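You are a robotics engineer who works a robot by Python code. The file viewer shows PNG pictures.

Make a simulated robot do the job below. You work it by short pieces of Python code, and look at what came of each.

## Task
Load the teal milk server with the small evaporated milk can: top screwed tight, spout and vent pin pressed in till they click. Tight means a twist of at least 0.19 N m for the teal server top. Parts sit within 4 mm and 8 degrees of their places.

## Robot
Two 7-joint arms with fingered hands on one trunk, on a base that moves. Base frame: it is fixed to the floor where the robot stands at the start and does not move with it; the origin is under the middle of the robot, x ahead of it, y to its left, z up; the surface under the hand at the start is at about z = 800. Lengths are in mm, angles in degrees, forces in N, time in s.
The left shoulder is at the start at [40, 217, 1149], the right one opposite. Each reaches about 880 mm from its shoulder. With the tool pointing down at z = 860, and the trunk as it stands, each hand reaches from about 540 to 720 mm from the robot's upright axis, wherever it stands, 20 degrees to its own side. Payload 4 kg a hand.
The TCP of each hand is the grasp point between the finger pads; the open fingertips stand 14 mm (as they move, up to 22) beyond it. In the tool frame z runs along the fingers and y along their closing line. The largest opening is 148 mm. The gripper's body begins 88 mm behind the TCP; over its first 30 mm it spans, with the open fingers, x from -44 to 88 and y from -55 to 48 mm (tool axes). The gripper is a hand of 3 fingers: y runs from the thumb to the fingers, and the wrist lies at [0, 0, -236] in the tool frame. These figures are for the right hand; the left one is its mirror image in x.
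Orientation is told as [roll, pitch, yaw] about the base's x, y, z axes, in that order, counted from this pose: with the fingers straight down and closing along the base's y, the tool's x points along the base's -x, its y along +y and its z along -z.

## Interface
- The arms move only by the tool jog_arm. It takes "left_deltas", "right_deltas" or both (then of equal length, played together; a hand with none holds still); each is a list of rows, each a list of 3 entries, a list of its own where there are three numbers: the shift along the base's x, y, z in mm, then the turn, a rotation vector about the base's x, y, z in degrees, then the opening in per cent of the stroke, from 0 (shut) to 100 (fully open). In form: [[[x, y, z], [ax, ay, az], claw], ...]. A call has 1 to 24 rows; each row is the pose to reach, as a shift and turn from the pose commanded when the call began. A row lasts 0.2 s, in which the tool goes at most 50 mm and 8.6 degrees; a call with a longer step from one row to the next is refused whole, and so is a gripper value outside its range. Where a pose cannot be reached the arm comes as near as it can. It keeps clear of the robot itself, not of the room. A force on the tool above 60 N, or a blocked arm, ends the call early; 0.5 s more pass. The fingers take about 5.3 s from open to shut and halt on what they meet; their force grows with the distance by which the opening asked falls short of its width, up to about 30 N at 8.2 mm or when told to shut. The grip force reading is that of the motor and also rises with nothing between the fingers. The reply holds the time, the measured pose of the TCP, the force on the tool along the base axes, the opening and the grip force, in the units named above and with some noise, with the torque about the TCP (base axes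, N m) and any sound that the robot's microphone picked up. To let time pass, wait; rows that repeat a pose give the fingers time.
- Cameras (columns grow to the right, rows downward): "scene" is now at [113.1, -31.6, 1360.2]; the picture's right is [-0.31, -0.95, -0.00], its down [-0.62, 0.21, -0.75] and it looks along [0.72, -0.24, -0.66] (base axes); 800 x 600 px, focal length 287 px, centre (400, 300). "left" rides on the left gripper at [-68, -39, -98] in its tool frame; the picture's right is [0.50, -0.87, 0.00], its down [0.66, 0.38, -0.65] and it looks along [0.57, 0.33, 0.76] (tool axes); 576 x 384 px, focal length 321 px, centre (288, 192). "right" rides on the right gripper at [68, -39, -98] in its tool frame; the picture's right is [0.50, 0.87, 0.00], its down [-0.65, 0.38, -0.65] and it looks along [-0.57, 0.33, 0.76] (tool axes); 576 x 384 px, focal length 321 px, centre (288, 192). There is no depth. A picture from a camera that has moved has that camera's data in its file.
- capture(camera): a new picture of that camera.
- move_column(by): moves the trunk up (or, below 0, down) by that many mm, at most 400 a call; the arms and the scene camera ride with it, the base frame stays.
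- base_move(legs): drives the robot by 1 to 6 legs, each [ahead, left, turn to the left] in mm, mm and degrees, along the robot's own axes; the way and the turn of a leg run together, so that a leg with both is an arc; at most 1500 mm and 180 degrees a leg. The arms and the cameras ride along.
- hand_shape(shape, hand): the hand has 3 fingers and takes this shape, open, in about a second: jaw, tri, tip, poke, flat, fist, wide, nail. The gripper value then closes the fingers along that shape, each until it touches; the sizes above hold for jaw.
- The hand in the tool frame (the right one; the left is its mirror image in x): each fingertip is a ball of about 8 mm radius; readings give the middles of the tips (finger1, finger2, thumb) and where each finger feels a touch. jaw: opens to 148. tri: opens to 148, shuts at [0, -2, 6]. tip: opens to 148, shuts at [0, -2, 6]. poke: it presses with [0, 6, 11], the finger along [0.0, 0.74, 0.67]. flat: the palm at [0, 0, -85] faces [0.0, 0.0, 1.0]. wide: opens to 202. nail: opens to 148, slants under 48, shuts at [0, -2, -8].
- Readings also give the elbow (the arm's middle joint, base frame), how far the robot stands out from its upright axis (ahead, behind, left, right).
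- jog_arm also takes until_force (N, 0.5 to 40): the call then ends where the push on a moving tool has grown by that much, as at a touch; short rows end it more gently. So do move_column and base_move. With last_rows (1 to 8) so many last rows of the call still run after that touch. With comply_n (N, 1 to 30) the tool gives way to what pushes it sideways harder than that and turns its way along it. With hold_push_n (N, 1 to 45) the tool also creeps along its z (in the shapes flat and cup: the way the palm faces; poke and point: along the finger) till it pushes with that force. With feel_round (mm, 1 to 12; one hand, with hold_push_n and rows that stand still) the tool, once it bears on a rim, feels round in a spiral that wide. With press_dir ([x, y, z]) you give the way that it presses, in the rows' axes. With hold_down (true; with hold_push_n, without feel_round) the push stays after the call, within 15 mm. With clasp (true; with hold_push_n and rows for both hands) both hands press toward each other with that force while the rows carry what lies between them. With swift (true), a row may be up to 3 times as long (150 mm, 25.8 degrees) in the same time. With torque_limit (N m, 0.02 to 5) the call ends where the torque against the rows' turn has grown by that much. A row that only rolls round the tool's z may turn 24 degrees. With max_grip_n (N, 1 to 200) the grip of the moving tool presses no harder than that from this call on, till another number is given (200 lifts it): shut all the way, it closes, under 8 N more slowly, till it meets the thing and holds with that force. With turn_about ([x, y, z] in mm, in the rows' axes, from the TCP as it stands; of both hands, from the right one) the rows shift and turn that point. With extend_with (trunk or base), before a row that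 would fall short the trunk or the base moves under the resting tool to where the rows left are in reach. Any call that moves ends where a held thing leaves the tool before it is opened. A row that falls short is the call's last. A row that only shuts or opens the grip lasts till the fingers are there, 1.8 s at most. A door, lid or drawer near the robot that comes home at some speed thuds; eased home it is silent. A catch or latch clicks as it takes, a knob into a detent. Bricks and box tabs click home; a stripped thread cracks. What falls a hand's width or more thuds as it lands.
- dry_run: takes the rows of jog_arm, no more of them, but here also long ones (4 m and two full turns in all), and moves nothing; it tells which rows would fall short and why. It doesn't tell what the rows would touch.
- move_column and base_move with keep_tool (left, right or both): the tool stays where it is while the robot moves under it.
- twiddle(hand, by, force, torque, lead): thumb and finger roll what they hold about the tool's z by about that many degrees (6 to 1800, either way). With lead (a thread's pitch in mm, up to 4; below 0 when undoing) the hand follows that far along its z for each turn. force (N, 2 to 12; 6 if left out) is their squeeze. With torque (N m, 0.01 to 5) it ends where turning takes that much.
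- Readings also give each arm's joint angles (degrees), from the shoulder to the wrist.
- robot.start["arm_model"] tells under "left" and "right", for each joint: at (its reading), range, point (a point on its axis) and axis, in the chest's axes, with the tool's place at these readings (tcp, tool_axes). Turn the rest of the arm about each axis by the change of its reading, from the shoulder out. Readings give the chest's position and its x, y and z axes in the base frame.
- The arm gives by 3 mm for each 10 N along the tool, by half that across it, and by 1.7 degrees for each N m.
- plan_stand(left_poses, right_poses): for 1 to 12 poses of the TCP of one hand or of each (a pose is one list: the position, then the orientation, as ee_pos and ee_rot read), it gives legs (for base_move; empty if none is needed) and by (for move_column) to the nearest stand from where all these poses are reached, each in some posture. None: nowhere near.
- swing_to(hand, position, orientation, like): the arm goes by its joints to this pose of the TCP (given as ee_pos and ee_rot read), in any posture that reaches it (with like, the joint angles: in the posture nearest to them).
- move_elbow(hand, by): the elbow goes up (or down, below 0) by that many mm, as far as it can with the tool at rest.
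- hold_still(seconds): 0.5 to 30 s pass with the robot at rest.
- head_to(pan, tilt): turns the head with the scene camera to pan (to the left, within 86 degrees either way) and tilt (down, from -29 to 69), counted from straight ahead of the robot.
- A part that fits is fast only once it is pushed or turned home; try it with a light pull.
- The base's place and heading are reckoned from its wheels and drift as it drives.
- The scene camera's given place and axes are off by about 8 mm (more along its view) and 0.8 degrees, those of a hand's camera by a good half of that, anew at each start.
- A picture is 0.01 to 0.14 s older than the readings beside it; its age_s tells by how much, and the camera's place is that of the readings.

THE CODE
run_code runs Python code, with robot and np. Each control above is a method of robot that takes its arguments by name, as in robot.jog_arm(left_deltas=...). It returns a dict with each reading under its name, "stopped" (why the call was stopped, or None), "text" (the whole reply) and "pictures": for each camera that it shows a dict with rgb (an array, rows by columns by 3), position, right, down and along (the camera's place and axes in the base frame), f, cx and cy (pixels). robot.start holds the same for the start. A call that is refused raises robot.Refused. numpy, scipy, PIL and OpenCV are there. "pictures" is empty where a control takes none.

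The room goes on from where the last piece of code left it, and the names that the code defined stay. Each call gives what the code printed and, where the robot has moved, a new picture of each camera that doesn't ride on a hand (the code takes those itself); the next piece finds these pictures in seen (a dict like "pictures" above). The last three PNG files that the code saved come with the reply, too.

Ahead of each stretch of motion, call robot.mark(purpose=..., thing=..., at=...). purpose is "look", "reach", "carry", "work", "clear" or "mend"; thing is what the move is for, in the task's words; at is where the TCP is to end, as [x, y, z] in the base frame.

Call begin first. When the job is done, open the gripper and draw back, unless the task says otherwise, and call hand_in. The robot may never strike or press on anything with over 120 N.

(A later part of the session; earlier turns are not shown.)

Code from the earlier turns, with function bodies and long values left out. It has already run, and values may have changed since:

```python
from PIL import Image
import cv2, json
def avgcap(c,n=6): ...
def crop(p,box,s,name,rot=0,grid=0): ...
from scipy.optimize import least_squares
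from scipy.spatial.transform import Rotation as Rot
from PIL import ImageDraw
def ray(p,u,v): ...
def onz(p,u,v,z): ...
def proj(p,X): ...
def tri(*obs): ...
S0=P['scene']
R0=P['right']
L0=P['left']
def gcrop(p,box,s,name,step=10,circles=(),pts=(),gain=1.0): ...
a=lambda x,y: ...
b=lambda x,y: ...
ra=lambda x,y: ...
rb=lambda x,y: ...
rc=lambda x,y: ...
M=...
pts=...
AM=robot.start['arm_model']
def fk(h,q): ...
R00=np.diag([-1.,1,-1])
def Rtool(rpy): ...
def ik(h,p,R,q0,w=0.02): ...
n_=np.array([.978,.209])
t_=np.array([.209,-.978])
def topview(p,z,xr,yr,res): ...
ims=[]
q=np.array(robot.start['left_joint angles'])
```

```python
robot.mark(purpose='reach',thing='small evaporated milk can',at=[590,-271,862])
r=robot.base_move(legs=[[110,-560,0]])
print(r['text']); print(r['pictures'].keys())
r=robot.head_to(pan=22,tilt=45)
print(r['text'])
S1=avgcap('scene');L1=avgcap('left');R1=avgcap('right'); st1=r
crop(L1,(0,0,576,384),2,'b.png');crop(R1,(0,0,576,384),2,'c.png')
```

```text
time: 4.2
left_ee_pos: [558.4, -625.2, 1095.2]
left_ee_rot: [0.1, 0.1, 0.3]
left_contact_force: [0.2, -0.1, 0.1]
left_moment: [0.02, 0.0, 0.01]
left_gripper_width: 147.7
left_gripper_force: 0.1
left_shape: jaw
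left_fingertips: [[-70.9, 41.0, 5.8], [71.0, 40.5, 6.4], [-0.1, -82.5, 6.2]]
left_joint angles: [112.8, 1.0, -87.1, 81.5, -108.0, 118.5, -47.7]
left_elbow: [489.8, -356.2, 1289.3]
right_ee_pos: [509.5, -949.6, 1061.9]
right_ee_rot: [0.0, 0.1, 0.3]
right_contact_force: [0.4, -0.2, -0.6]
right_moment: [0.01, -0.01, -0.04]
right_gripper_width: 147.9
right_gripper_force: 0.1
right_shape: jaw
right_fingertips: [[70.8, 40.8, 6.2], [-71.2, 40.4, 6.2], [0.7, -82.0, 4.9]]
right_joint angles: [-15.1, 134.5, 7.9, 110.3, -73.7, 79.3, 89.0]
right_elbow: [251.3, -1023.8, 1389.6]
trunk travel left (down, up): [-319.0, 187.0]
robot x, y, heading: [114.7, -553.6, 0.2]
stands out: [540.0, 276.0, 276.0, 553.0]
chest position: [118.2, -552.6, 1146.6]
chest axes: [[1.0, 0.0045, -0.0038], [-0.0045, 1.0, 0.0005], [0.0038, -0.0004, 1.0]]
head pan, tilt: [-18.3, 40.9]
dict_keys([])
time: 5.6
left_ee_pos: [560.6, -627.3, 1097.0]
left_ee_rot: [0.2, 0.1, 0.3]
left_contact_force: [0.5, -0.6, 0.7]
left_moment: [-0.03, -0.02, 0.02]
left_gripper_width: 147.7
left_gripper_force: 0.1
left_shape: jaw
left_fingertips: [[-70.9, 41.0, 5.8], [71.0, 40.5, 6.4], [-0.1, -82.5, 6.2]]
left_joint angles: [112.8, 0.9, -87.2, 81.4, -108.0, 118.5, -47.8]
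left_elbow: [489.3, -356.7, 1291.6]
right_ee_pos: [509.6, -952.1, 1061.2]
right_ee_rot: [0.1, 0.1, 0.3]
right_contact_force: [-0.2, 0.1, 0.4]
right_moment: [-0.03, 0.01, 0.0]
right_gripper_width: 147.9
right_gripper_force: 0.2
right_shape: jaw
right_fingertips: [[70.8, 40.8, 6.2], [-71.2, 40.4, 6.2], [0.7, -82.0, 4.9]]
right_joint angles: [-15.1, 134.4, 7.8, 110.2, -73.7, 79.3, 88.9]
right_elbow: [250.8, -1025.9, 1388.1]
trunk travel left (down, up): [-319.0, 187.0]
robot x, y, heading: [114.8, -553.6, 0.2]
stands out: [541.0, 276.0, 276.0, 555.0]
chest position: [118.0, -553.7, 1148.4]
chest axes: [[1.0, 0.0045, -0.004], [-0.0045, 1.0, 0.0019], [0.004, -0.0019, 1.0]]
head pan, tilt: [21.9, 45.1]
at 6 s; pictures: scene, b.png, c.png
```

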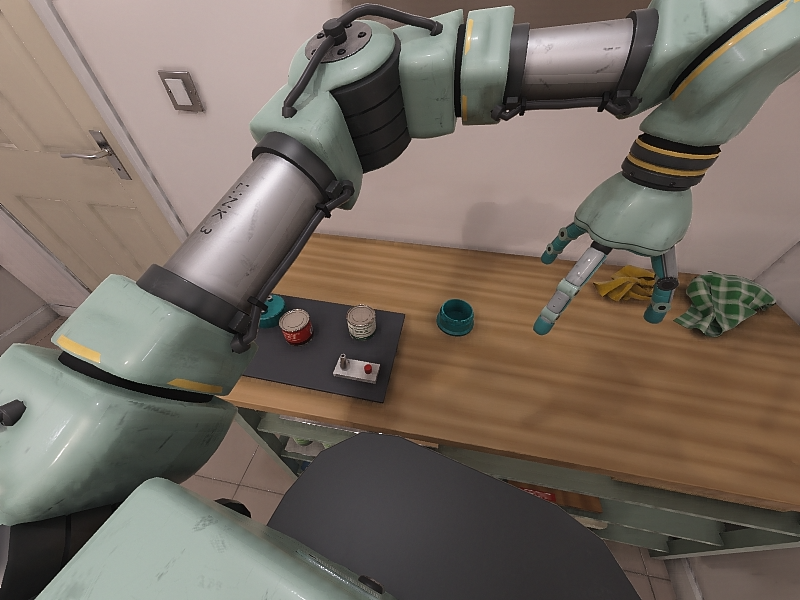

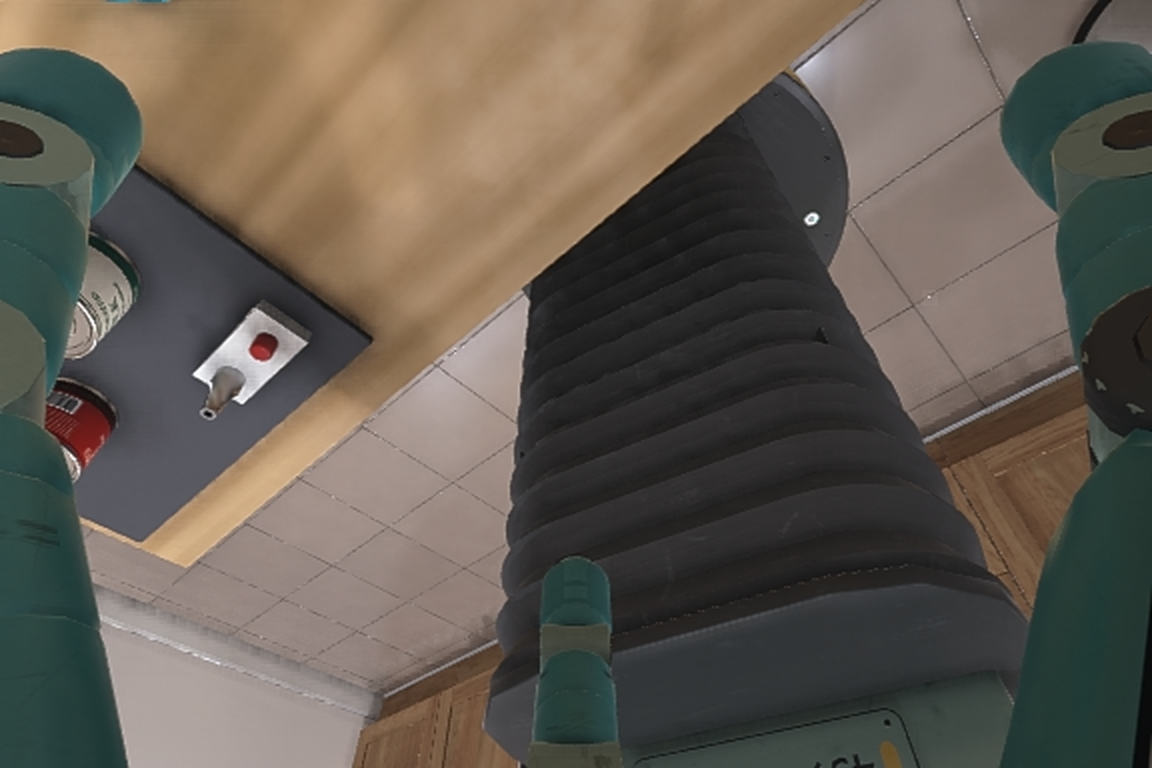

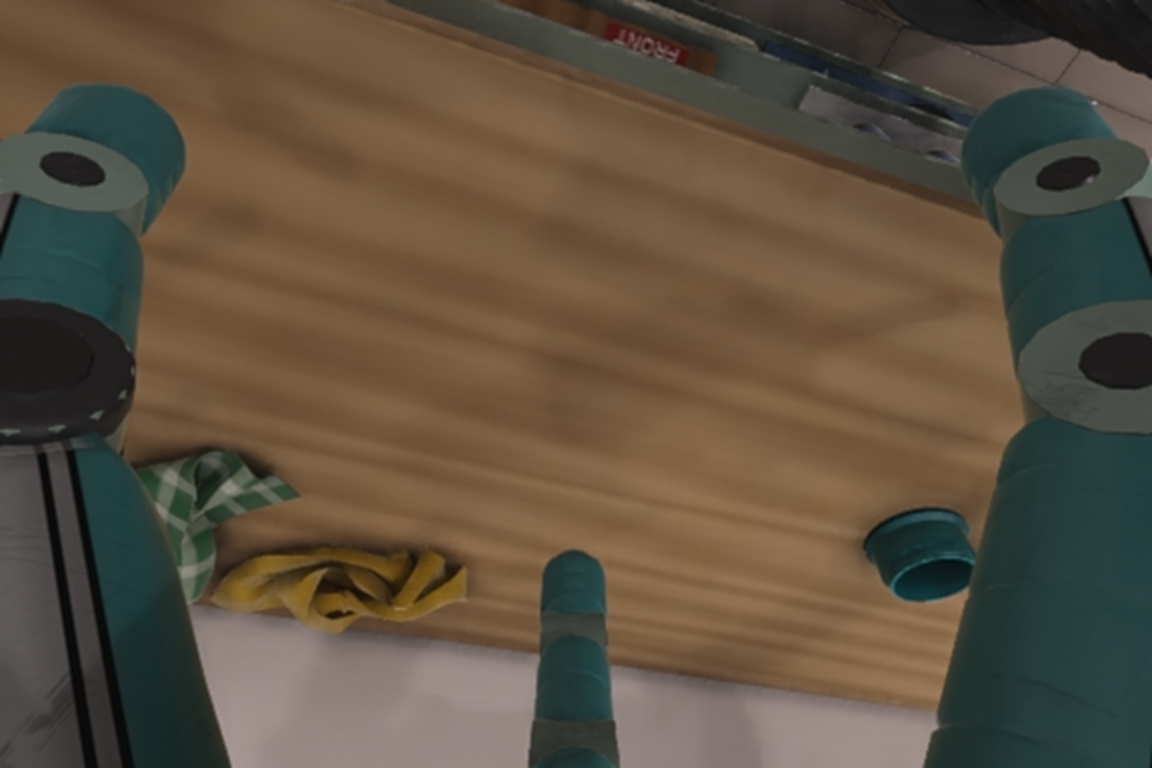

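```python
ST=st1
def brief(r):
    global ST; ST=r
    print('t',r['time'],'pos',r['left_ee_pos'],'rot',r['left_ee_rot'],'F',r['left_contact_force'],'M',r['left_moment'],'w',r['left_gripper_width'],'gf',r['left_gripper_force'],'q',r['left_joint angles'],'stop:',r['stopped'])
    known=('time','left_ee','left_contact_force:','left_moment:','left_gripper','left_shape','left_joint','left_elbow','right_','trunk travel','robot x','stands out','chest','head pan')
    for l in r['text'].split('\n'):
        if not l.startswith(known): print('   |',l)
    return r
CMD=dict(p=np.array(st1['left_ee_pos'],float),yaw=0.3,claw=100.)
def rows_to(p,yaw=None,claw=None,via=(),step=40,astep=8.4,n=None,ease=True):
    p0=CMD['p'];yaw=CMD['yaw'] if yaw is None else yaw;claw=CMD['claw'] if claw is None else claw
    C=np.array([p0]+list(via)+[p],float)
    from scipy.special import comb
    t=np.linspace(0,1,400);k=len(C)-1
    B=sum(comb(k,i)*((t**i)*(1-t)**(k-i))[:,None]*C[i] for i in range(k+1))
    s=np.r_[0,np.cumsum(np.linalg.norm(np.diff(B,axis=0),axis=1))]
    da=yaw-CMD['yaw']
    for m in range(n or 1,25):
        w=np.ones(m)
        if ease and m>=4: w[0]=w[-1]=.5
        u=np.cumsum(w)/w.sum()
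        if s[-1]/w.sum()<=step and abs(da)/w.sum()<=astep: break
    rows=[]
    for x in u:
        q=np.array([np.interp(x*s[-1],s,B[:,j]) for j in range(3)]) if s[-1]>1e-6 else p0
        rows.append([[round(float(v),2) for v in q-p0],[0,0,round(float(da*x),2)],float(claw)])
    return rows
def play(rows,**kw):
    r=robot.jog_arm(left_deltas=rows,**kw)
    CMD['claw']=rows[-1][2]
    if r['stopped'] or 'hold_push_n' in kw or 'comply_n' in kw:
        CMD['p']=np.array(r['left_ee_pos'],float)
        y=CMD['yaw']+rows[-1][1][2]/2
        CMD['yaw']=y+((r['left_ee_rot'][2]-y+180)%360-180)
    else:
        CMD['p']=CMD['p']+rows[-1][0];CMD['yaw']+=rows[-1][1][2]
    return brief(r)
def go(p,yaw=None,claw=None,via=(),step=40,astep=8.4,n=None,ease=True,**kw):
    return play(rows_to(p,yaw,claw,via,step,astep,n,ease),**kw)
V={}
def snap(name,n=4):
    rs=[robot.capture(camera='left') for i in range(n)]
    ps=[r['pictures']['left'] for r in rs]
    p=dict(ps[-1]); p['rgb']=np.mean([q['rgb'].astype(float) for q in ps],0).round().astype(np.uint8)
    p['st']=rs[-1] if 'left_ee_pos' in rs[-1] else ST
    sp=np.ptp([q['position'] for q in ps],axis=0)
    if sp.max()>0.3: print('cam moving',sp)
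    V[name]=p; return p
snap('v1')
print(robot.capture(camera='left')['text'])
robot.mark(purpose='reach',thing='small evaporated milk can',at=[590,-271,862])
r=go([578,-390,1030],yaw=85,claw=100); print(r['pictures'].keys())
snap('v2')
r=go([590,-271,950],yaw=140,claw=80,via=[[588,-290,1000]])
snap('v3')
gcrop(V['v2'],(0,0,576,384),2,'b.png',50);gcrop(V['v3'],(0,0,576,384),2,'c.png',50)
```

```text
taken
t 9.2 pos [578.6, -388.3, 1029.3] rot [0.3, 0.0, 84.8] F [0.3, 0.1, -0.1] M [-0.01, -0.02, 0.03] w 147.7 gf 0.0 q [101.9, 36.5, -84.4, 105.7, -120.1, 123.5, 22.4] stop: None
   | left_fingertips: [[-70.9, 41.0, 5.8], [71.0, 40.5, 6.4], [-0.1, -82.5, 6.2]]
   | left joints allow a turn about the tool's z of: [200.0, -170.0]
dict_keys([])
t 11.2 pos [588.0, -268.6, 951.8] rot [0.2, -0.1, 140.1] F [-0.1, 0.4, 0.1] M [0.0, 0.0, -0.02] w 117.6 gf 0.1 q [89.1, 52.2, -80.9, 106.5, -129.8, 121.2, 62.6] stop: None
   | left_fingertips: [[-58.0, 34.1, 6.2], [57.7, 33.6, 6.5], [0.1, -67.5, 6.5]]
   | left joints allow a turn about the tool's z of: [240.0, -130.0]
at 11 s; pictures: scene, b.png, c.png
```

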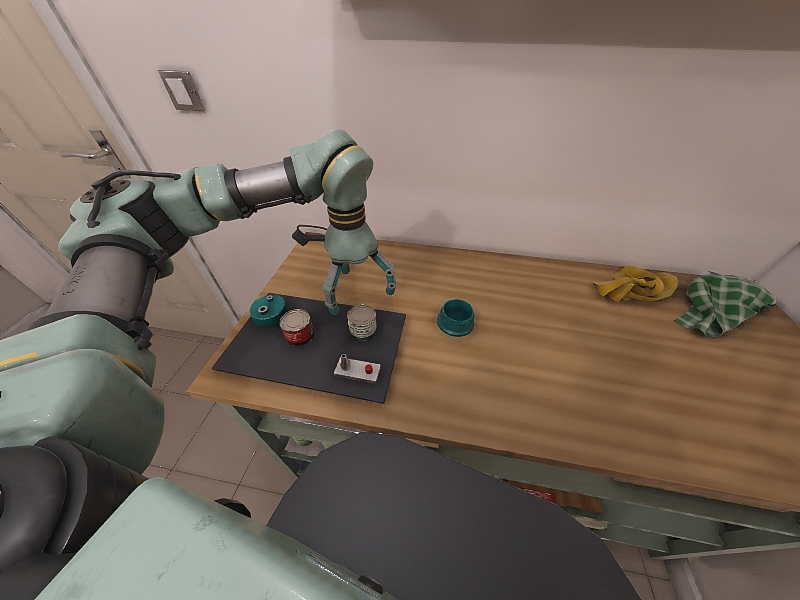

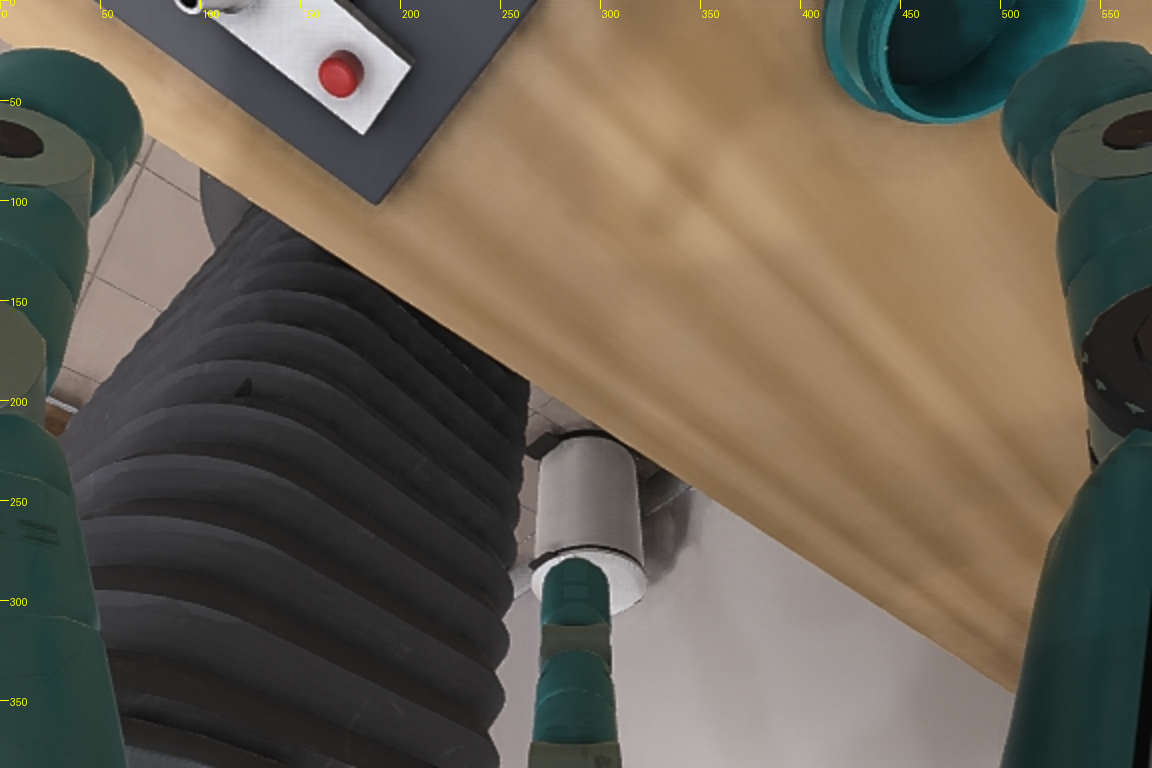

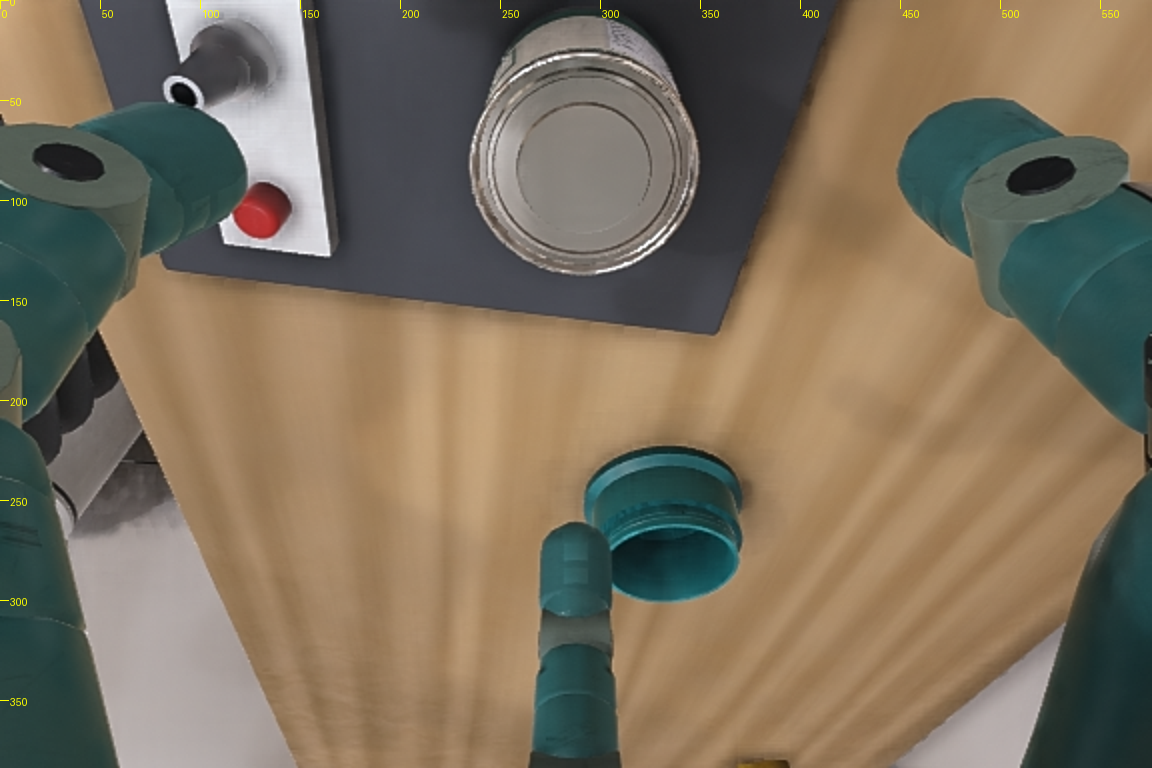

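```python
def sheet(items,name,cols=4,half=14,s=10,gain=1.0):
    # items: (pic,u,v,label): tiles centred on integer pixel (u,v)
    W=2*half*s;rows=-(-len(items)//cols);out=Image.new('RGB',(W*cols,W*rows))
    for i,(p,u,v,l) in enumerate(items):
        u0,v0=int(round(u)),int(round(v))
        im=Image.fromarray(np.clip(p['rgb']*gain,0,255).astype(np.uint8)).crop((u0-half,v0-half,u0+half,v0+half)).resize((W,W),Image.BICUBIC)
        d=ImageDraw.Draw(im);x=(u-u0+half)*s;y=(v-v0+half)*s
        d.line([(x-5,y),(x+5,y)],fill='lime');d.line([(x,y-5),(x,y+5)],fill='lime');d.text((3,3),f'{l} {u:.1f},{v:.1f}',fill='yellow');d.rectangle([0,0,W-1,W-1],outline='black')
        out.paste(im,((i%cols)*W,(i//cols)*W))
    out.save(name)
V['S1']=S1
OB={('v1','matNR'):(186.5,170),('v1','tr1'):(153.5,171),('v1','tr2'):(127.5,153.5),('v1','tr3'):(120.5,202.5),('v1','tr4'):(96,187),('v1','spouttop'):(104,206.5),('v1','pintop'):(130,175),('v1','matNL'):(71,271),
('v2','matNR'):(189,102),('v2','tr1'):(181.5,67),('v2','tr2'):(205.5,33.5),('v2','pintop'):(168.5,38.5),
('v3','matNR'):(82.5,134),('v3','tr1'):(112,122),('v3','tr2'):(165,128),('v3','pintop'):(128.5,107),('v3','spouttop'):(91.5,46),('v3','matFR'):(359,167)}
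sheet([(V[k[0]],*uv,' '.join(k)) for k,uv in OB.items()],'a.png',cols=5)
gcrop(V['v3'],(225,0,360,145),7,'b.png')
gcrop(V['v3'],(282,213,382,310),10,'c.png',gain=1.5)
```

```text
at 11 s; pictures: a.png, b.png, c.png
```

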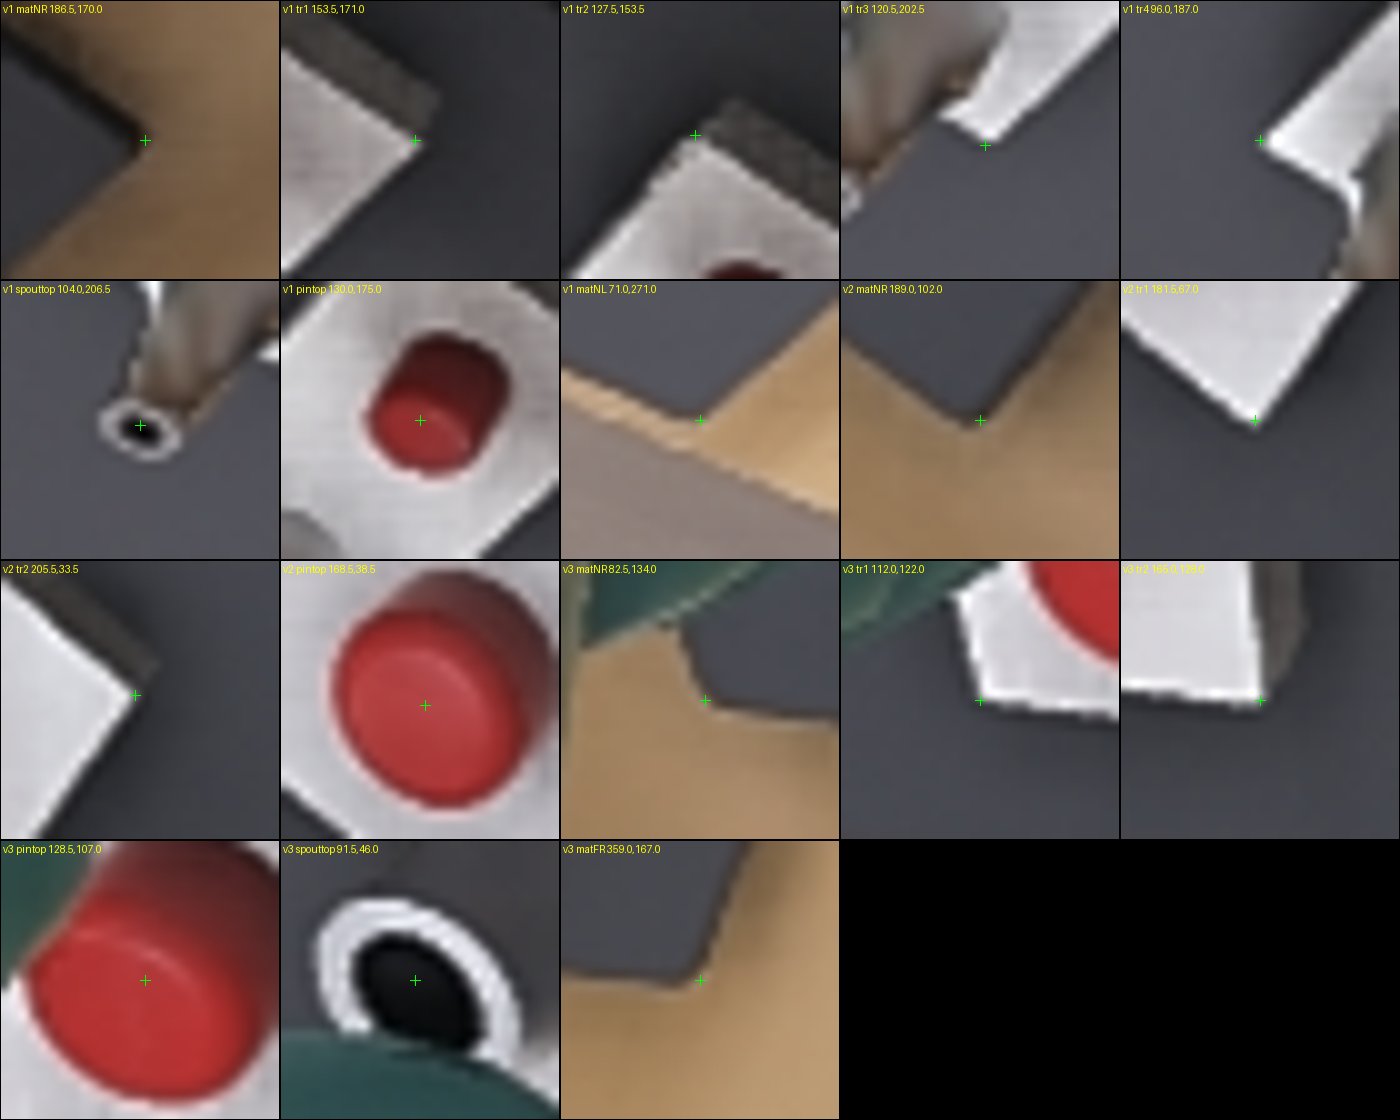

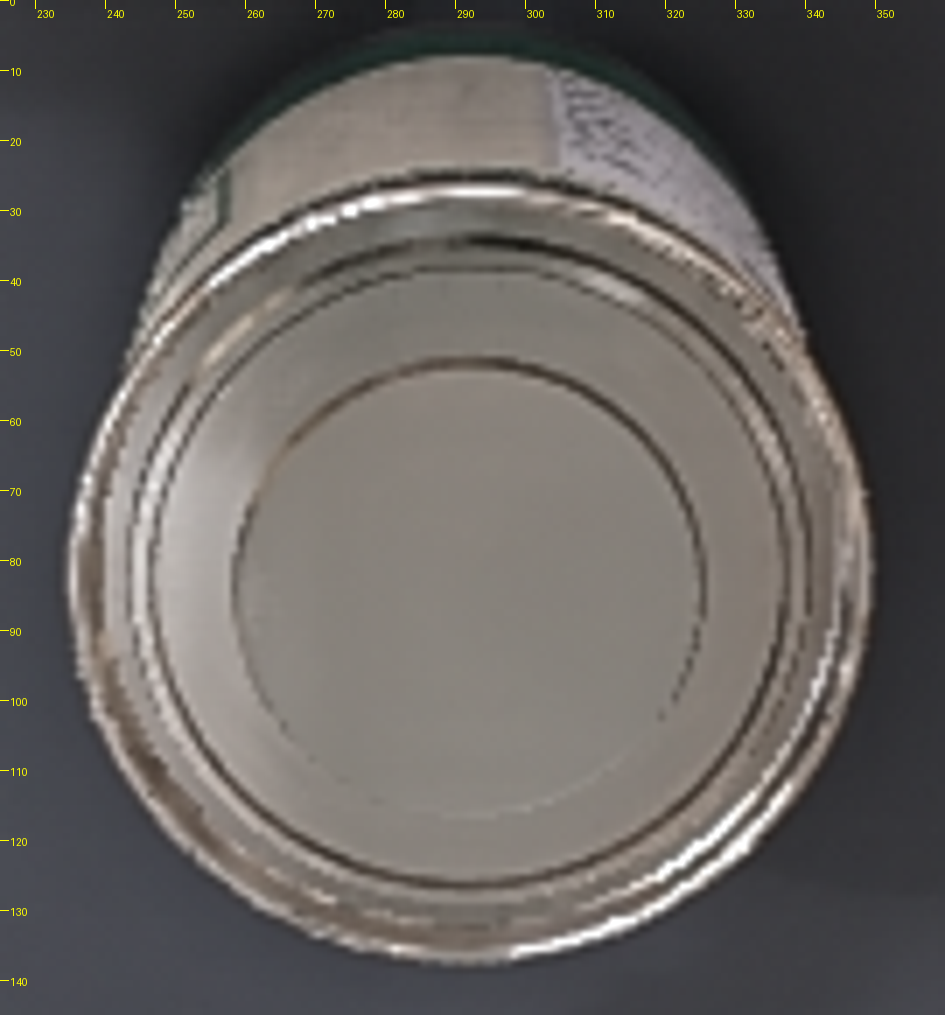

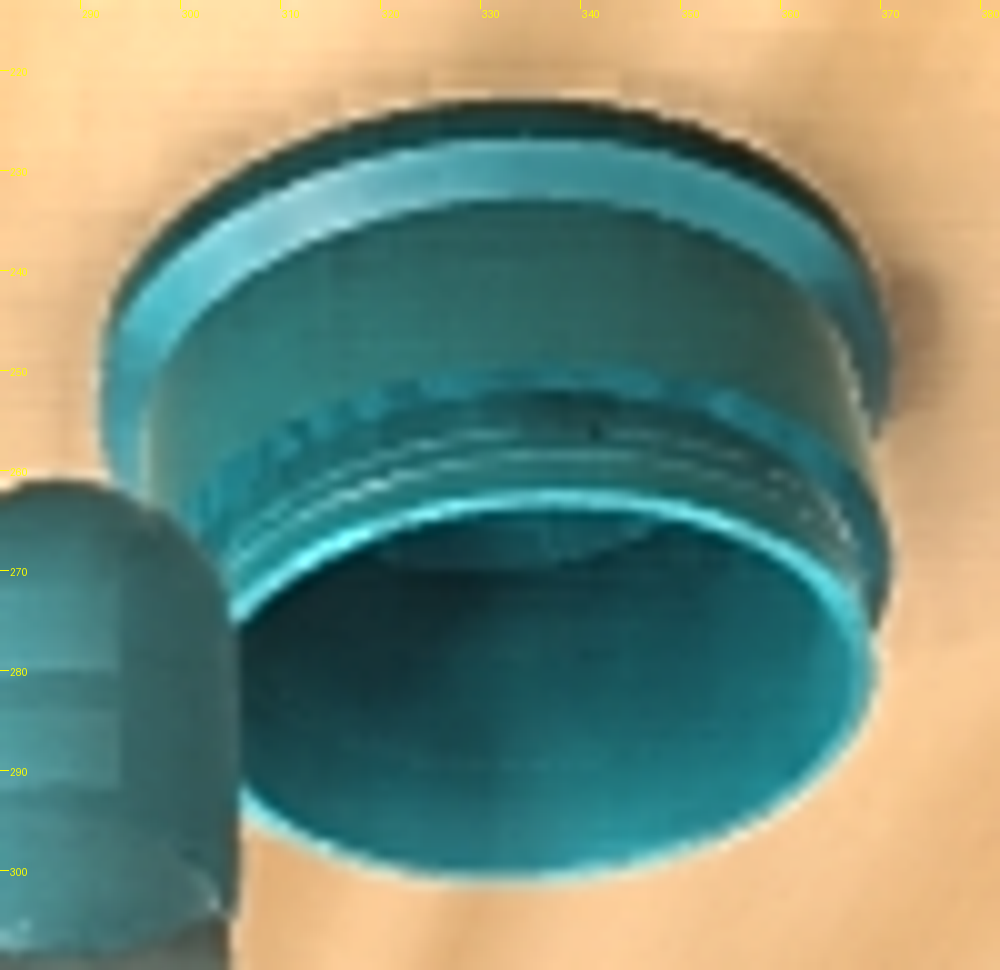

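```python
gcrop(V['v2'],(400,0,550,75),8,'a.png',gain=1.3)
gcrop(S1,(325,292,485,410),8,'b.png',gain=1.3)
gcrop(V['v1'],(20,105,80,190),10,'c.png',gain=1.3)
for k in ['v1','v2','v3']:
    p=V[k];s=p['st'];R=Rtool(s['left_ee_rot'])
    print(k,R.T@(p['position']-np.array(s['left_ee_pos'])),np.round(R.T@p['along'],4).tolist(),np.round(R.T@p['right'],4).tolist())
```

```text
v1 [-67.2 -40.  -96.3] [0.5653, 0.3267, 0.7574] [0.5014, -0.8651, -0.001]
v2 [-67.  -39.2 -99. ] [0.5654, 0.3272, 0.757] [0.4998, -0.8662, 0.0011]
v3 [-67.1 -38.4 -97.8] [0.5683, 0.3264, 0.7554] [0.4997, -0.8662, -0.0017]
at 11 s; pictures: a.png, b.png, c.png
```

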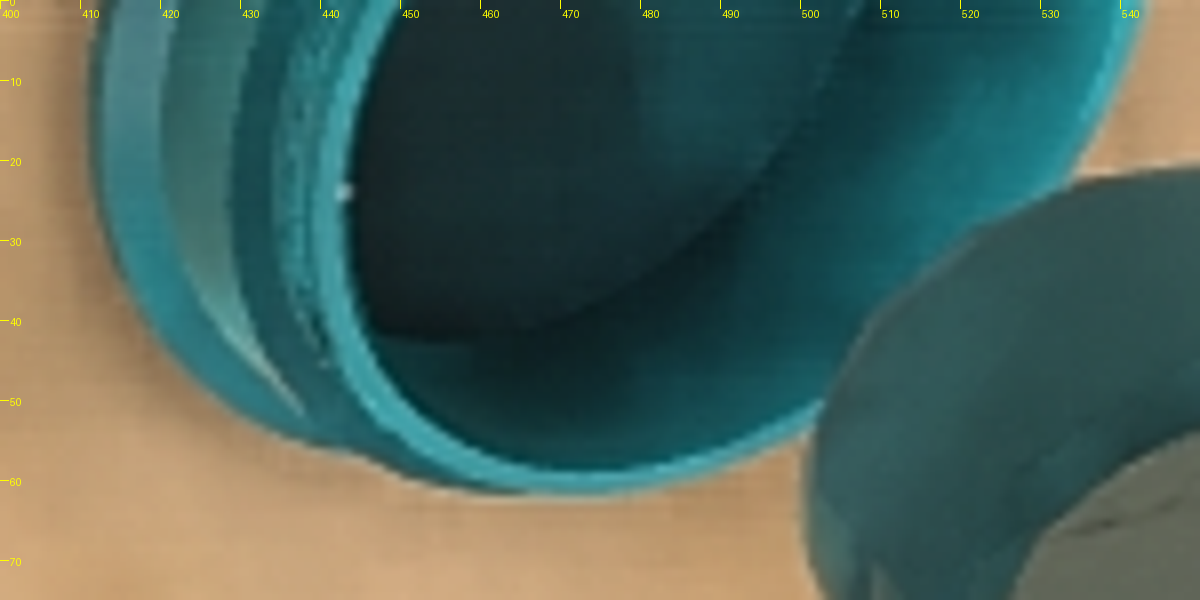

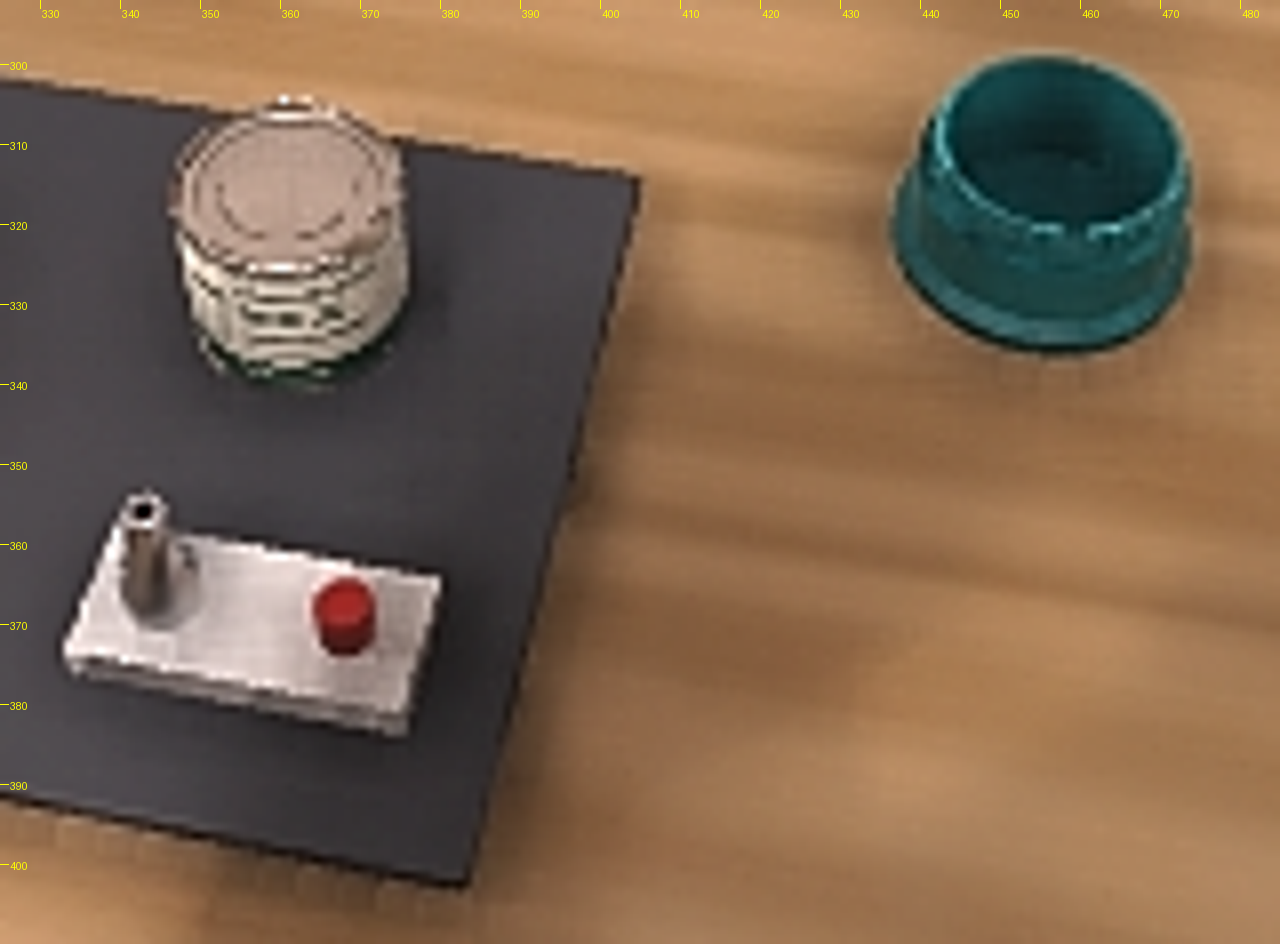

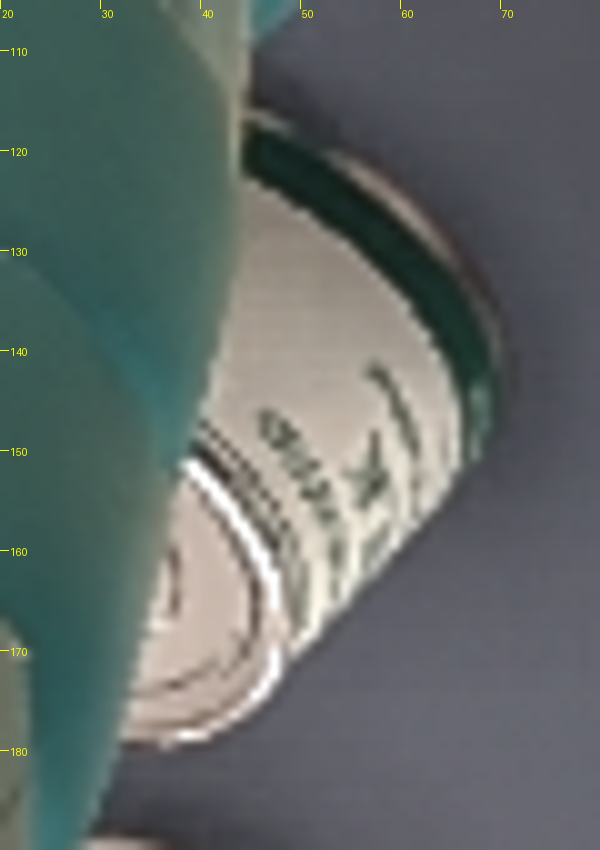

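```python
V['S0']=S0;V['R0']=R0;V['L0']=L0
OB={('v1','matNR'):(186.0,171.3),('v1','tr1'):(154.2,171.5),('v1','tr2'):(127.5,153.6),('v1','tr3'):(120.9,202.5),('v1','tr4'):(95.9,187.4),('v1','spouttop'):(104,207),('v1','pintop'):(129.6,176.3),('v1','matNL'):(70.2,271.6),
('v2','matNR'):(187.6,103.3),('v2','tr1'):(181.5,67.9),('v2','tr2'):(205.6,33.4),('v2','pintop'):(168.9,39.0),
('v3','tr1'):(112.1,122.3),('v3','tr2'):(165.3,128.8),('v3','spouttop'):(91.7,47.3),('v3','matFR'):(358.0,168.0),('v3','matNR'):(82.2,134.5)}
s1=lambda x,y:(325+x/8,292+y/8)
OB.update({('S1','matFR'):s1(642,176),('S1','matNR'):s1(469,881),('S1','tr1'):s1(408,713),('S1','tr2'):s1(443,577),('S1','tr3'):s1(60,651),('S1','spouttop'):s1(144,511),('S1','pintop'):s1(345,603)})
for k in ['matFR','matNR','tr1','tr2','tr3','pintop','spouttop','bigh','smallh','redtop']:
    OB['S0',k]=M[k][0];OB['R0',k]=M[k][1]
OB['S0','tr4']=a(330,866);OB['S0','matNL']=b(400,1043);OB['L0','matNL']=(274.5,91.5)
def cv(x0,y0,s,L): return [(x0+x/s,y0+y/s) for x,y in L]
CO={('v3','can'):cv(225,0,7,[(67,570),(93,710),(200,865),(320,937),(470,964),(620,935),(750,852),(845,710),(874,570),(850,440),(100,420),(470,176),(300,210),(650,218)]),
('v1','can'):cv(20,105,10,[(160,748),(230,733),(285,680),(282,570),(240,495),(200,458)]),
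('S1','can'):cv(325,292,8,[(170,195),(290,97),(402,175),(285,278),(205,128),(372,125)]),
('S0','can'):[a(118,505),a(235,425),a(352,515),a(235,594)],
('R0','can'):[ra(940,320),ra(1088,213),ra(1235,320),ra(1088,423)],
('v3','cupO'):cv(282,213,10,[(550,491),(400,515),(300,560),(700,512),(800,565),(876,675),(840,765),(750,835),(640,873),(520,885),(380,870),(260,820)]),
('v2','cupO'):cv(400,0,8,[(375,0),(330,110),(313,230),(335,345),(400,432),(490,482),(580,494),(700,478),(800,436),(1078,168),(1125,70),(1148,0)]),
('v2','cupI'):cv(400,0,8,[(403,0),(362,110),(347,230),(368,335),(425,415),(500,457),(590,471),(700,455),(800,410)]),
('v3','cupI'):cv(282,213,10,[(550,511),(400,535),(300,582),(700,532),(800,590)]),
('S1','cupO'):cv(325,292,8,[(1045,53),(965,83),(1140,82),(1186,160),(1070,238),(933,140)]),
('S0','cupO'):[a(620,131),a(520,185),a(749,210),a(650,258)],
('R0','cupO'):[rc(153,540),rc(350,408),rc(520,778),rc(708,660),rc(280,715),rc(580,475)],
('v3','foot'):cv(282,213,10,[(525,99),(400,115),(280,170),(170,262),(650,118),(760,175),(850,260)]),
('v2','foot'):cv(400,0,8,[(102,0),(88,70),(87,140),(97,220)]),
('S1','foot'):cv(325,292,8,[(1060,354),(970,335),(1150,328)]),
('R0','foot'):[rc(450,147),rc(300,182),rc(650,195),rc(800,310)],
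}
GROUP=lambda v:'S' if v[0]=='S' else 'R' if v[0]=='R' else 'L'
CAL={g:np.zeros(6) for g in 'SRL'};DRIFT=np.zeros(3)
def corr(p,c,d=None,e=None):
    q=dict(p);B=np.stack([p['right'],p['down'],p['along']],1)
    U,_,Wt=np.linalg.svd(B);B=U@Wt
    if e is not None: c=c+e
    pos=p['position']+B@c[:3];B=B@Rot.from_rotvec(np.radians(c[3:])).as_matrix()
    if d is not None:
        Z=Rot.from_euler('z',d[2],degrees=True).as_matrix();pos=Z@pos+[d[0],d[1],0];B=Z@B
    q.update(position=pos,right=B[:,0],down=B[:,1],along=B[:,2]);return q
def cres(p,uv,c,r):
    uv=np.array(uv,float)
    def rad(uv):
        d=p['along']+np.outer((uv[:,0]-p['cx'])/p['f'],p['right'])+np.outer((uv[:,1]-p['cy'])/p['f'],p['down'])
        X=p['position']+d*((c[2]-p['position'][2])/d[:,2])[:,None]
        return np.linalg.norm(X[:,:2]-c[:2],axis=1)
    r0=rad(uv);g=np.hypot(rad(uv+[.1,0])-r0,rad(uv+[0,.1])-r0)*10
    return (r0-r)/g
CI=dict(can=[590,-271,860,32],cupO=[707,-467,845,36],cupI=[707,-467,845,34],foot=[707,-467,800,44])
SAME=[('cupO','cupI',3),('cupO','foot',2)]
PT={}
def bundle(show=True,sp=0.3,sr=0.05):
    global DRIFT
    names=sorted({k[1] for k in OB});cn=sorted({k[1] for k in CO});vs=sorted({k[0] for k in OB}|{k[0] for k in CO})
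    for n in names:
        if n not in PT: PT[n]=tri(*[(V[k[0]],*uv) for k,uv in OB.items() if k[1]==n])[0]
    x0=np.r_[CAL['S'],CAL['R'],CAL['L'],DRIFT,np.concatenate([PT[n] for n in names]),np.concatenate([CI[n] for n in cn]),np.zeros(6*len(vs))]
    def un(x):
        cal=dict(S=x[:6],R=x[6:12],L=x[12:18]);d=x[18:21];i=21
        pt={n:x[i+3*j:i+3*j+3] for j,n in enumerate(names)};i+=3*len(names)
        ci={n:x[i+4*j:i+4*j+4] for j,n in enumerate(cn)};i+=4*len(cn)
        e={v:x[i+6*j:i+6*j+6] for j,v in enumerate(vs)}
        return cal,d,pt,ci,e
    def f(x,rep=False):
        cal,d,pt,ci,e=un(x);out=[]
        C={v:corr(V[v],cal[GROUP(v)],d if v in('S0','R0','L0') else None,e[v]) for v in vs}
        for (v,n),uv in OB.items():
            out.append((proj(C[v],pt[n])-uv)/0.4)
            if rep and np.abs(out[-1]).max()>2: print(v,n,out[-1]*.4)
        for (v,n),uv in CO.items():
            out.append(cres(C[v],uv,ci[n][:3],ci[n][3])/0.5*min(1,np.sqrt(12/len(uv))))
            if rep and np.abs(out[-1]).max()>2: print(v,n,out[-1]*.5)
        for a_,b_,k in SAME: out.append((ci[a_][:k]-ci[b_][:k])/0.1)
        out+=[cal['S']/[5,5,8,.5,.5,.5],cal['R']/[3,3,4,.3,.3,.3],cal['L']/[3,3,4,.3,.3,.3],d/[10,10,.7]]+[e[v]/[sp,sp,sp,sr,sr,sr] for v in vs]
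        return np.concatenate(out)
    s=least_squares(f,x0,loss='soft_l1',f_scale=2);cal,d,pt,ci,e=un(s.x)
    sd=un(np.sqrt(np.diag(np.linalg.pinv(s.jac.T@s.jac))))
    CAL.update(cal);DRIFT=d;PT.update(pt);CI.update(ci)
    if show:
        f(s.x,True);print('rms',np.sqrt(np.mean(s.fun**2)))
        for g in cal: print(g,np.round(cal[g],2).tolist(),np.round(sd[0][g],2).tolist())
        print('drift',d)
        for n in pt: print(n,pt[n],sd[2][n])
        for n in ci: print(n,ci[n],sd[3][n])
    return e
e=bundle()
```

```text
R0 can [-0.1  1.3  0.2  0.2]
v3 foot [ 1.   0.6 -1.  -2.2  0.4 -1.1 -1.2]
rms 0.6552562843886414
S [-4.35, -3.88, 5.16, 0.06, 0.2, -0.97] [2.74, 3.03, 2.79, 0.23, 0.23, 0.19]
R [0.67, 0.23, -2.18, -0.17, -0.03, -0.09] [1.85, 2.14, 2.48, 0.22, 0.21, 0.18]
L [1.57, 1.05, 6.84, -0.03, -0.18, 0.17] [0.98, 1.85, 2.1, 0.12, 0.14, 0.15]
drift [-1.1 -2.   0.2]
bigh [528.1 -41.9 854. ] [1.5 1.7 3.3]
matFR [ 683.  -343.   810.3] [1.1 0.9 3.1]
matNL [373.9 -20.4 811.1] [1.4 1.6 3.1]
matNR [ 449.5 -390.6  811.2] [0.5 0.5 2.9]
pintop [ 494.2 -336.5  837.7] [0.5 0.5 2.8]
redtop [ 520.6 -142.1  867.2] [1.2 1.3 3. ]
smallh [565.2 -30.4 854.2] [1.7 1.8 3.3]
spouttop [ 483.6 -287.4  864.4] [0.6 0.6 2.8]
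tr1 [ 478.2 -360.5  824.2] [0.4 0.5 2.8]
tr2 [ 517.7 -352.1  824.5] [0.5 0.5 2.8]
tr3 [ 459.6 -271.8  824.6] [0.7 0.8 2.9]
tr4 [ 499.6 -263.3  823.9] [0.8 1.  2.9]
can [ 591.9 -270.3  868.3   32.7] [0.7 0.7 2.8 0.2]
cupI [ 713.4 -465.3  849.4   34. ] [1.  1.  2.9 0.2]
cupO [ 713.4 -465.3  849.4   36.8] [1.  1.  2.9 0.2]
foot [ 713.3 -465.3  805.3   46. ] [1.  1.  3.  0.4]
at 11 s; pictures: none, as the robot has not moved
```

```python
th=np.radians(40.9)
BT=np.stack([[.5,-.8660254,0],[.8660254*np.cos(th),.5*np.cos(th),-np.sin(th)],[.8660254*np.sin(th),.5*np.sin(th),np.cos(th)]],1)
OFF=np.array([-67.55,-39.0,-97.7])
def tcp_of(p):
    q=corr(p,np.zeros(6));B=np.stack([q['right'],q['down'],q['along']],1);R=B@BT.T
    return p['position']-R@OFF,R
def rpy(R): return Rot.from_matrix(R@R00).as_euler('xyz',degrees=True)
def now():
    p,R=tcp_of(robot.capture(camera='left')['pictures']['left']);print('tcp',np.round(p,2).tolist(),np.round(rpy(R),2).tolist(),'cmd',CMD);return p,R
for k in ['v1','v2','v3']:
    p,R=tcp_of(V[k]);print(p,np.round(rpy(R),2).tolist())
def sync():
    p,R=now();CMD['p']=p
sync()
C=lambda v:corr(V[v],CAL[GROUP(v)],DRIFT if v in('S0','R0','L0') else None)
robot.mark(purpose='reach',thing='small evaporated milk can',at=[592,-270,864])
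r=go([591.9,-270.3,864],yaw=150,claw=56,step=16)
now();snap('v4');V['S2']=avgcap('scene')
gcrop(V['v4'],(0,0,576,384),2,'b.png',50);gcrop(V['S2'],(310,270,420,360),9,'c.png')
```

```text
[ 560.5 -628.4 1095.4] [0.08, 0.01, 0.2]
[ 578.8 -388.7 1030.5] [0.3, -0.13, 84.82]
[ 588.2 -269.4  952. ] [0.14, -0.01, 140.12]
tcp [588.16, -269.41, 951.98] [0.14, -0.01, 140.12] cmd {'p': array([ 590., -271.,  950.]), 'yaw': 140.0, 'claw': 80.0}
t 13.2 pos [593.2, -271.2, 861.3] rot [-0.1, 0.1, 150.1] F [0.9, 0.1, -0.3] M [-0.04, 0.01, 0.0] w 82.7 gf 0.0 q [76.3, 51.3, -79.5, 105.3, -135.0, 111.9, 76.3] stop: None
   | left_fingertips: [[-42.4, 23.6, 6.5], [42.5, 23.6, 5.4], [0.1, -48.9, 6.2]]
   | left joints allow a turn about the tool's z of: [260.0, -120.0]
tcp [592.84, -269.95, 861.19] [0.03, 0.06, 149.98] cmd {'p': array([ 591.9, -270.3,  864. ]), 'yaw': 150.0, 'claw': 56.0}
at 13 s; pictures: scene, b.png, c.png
```

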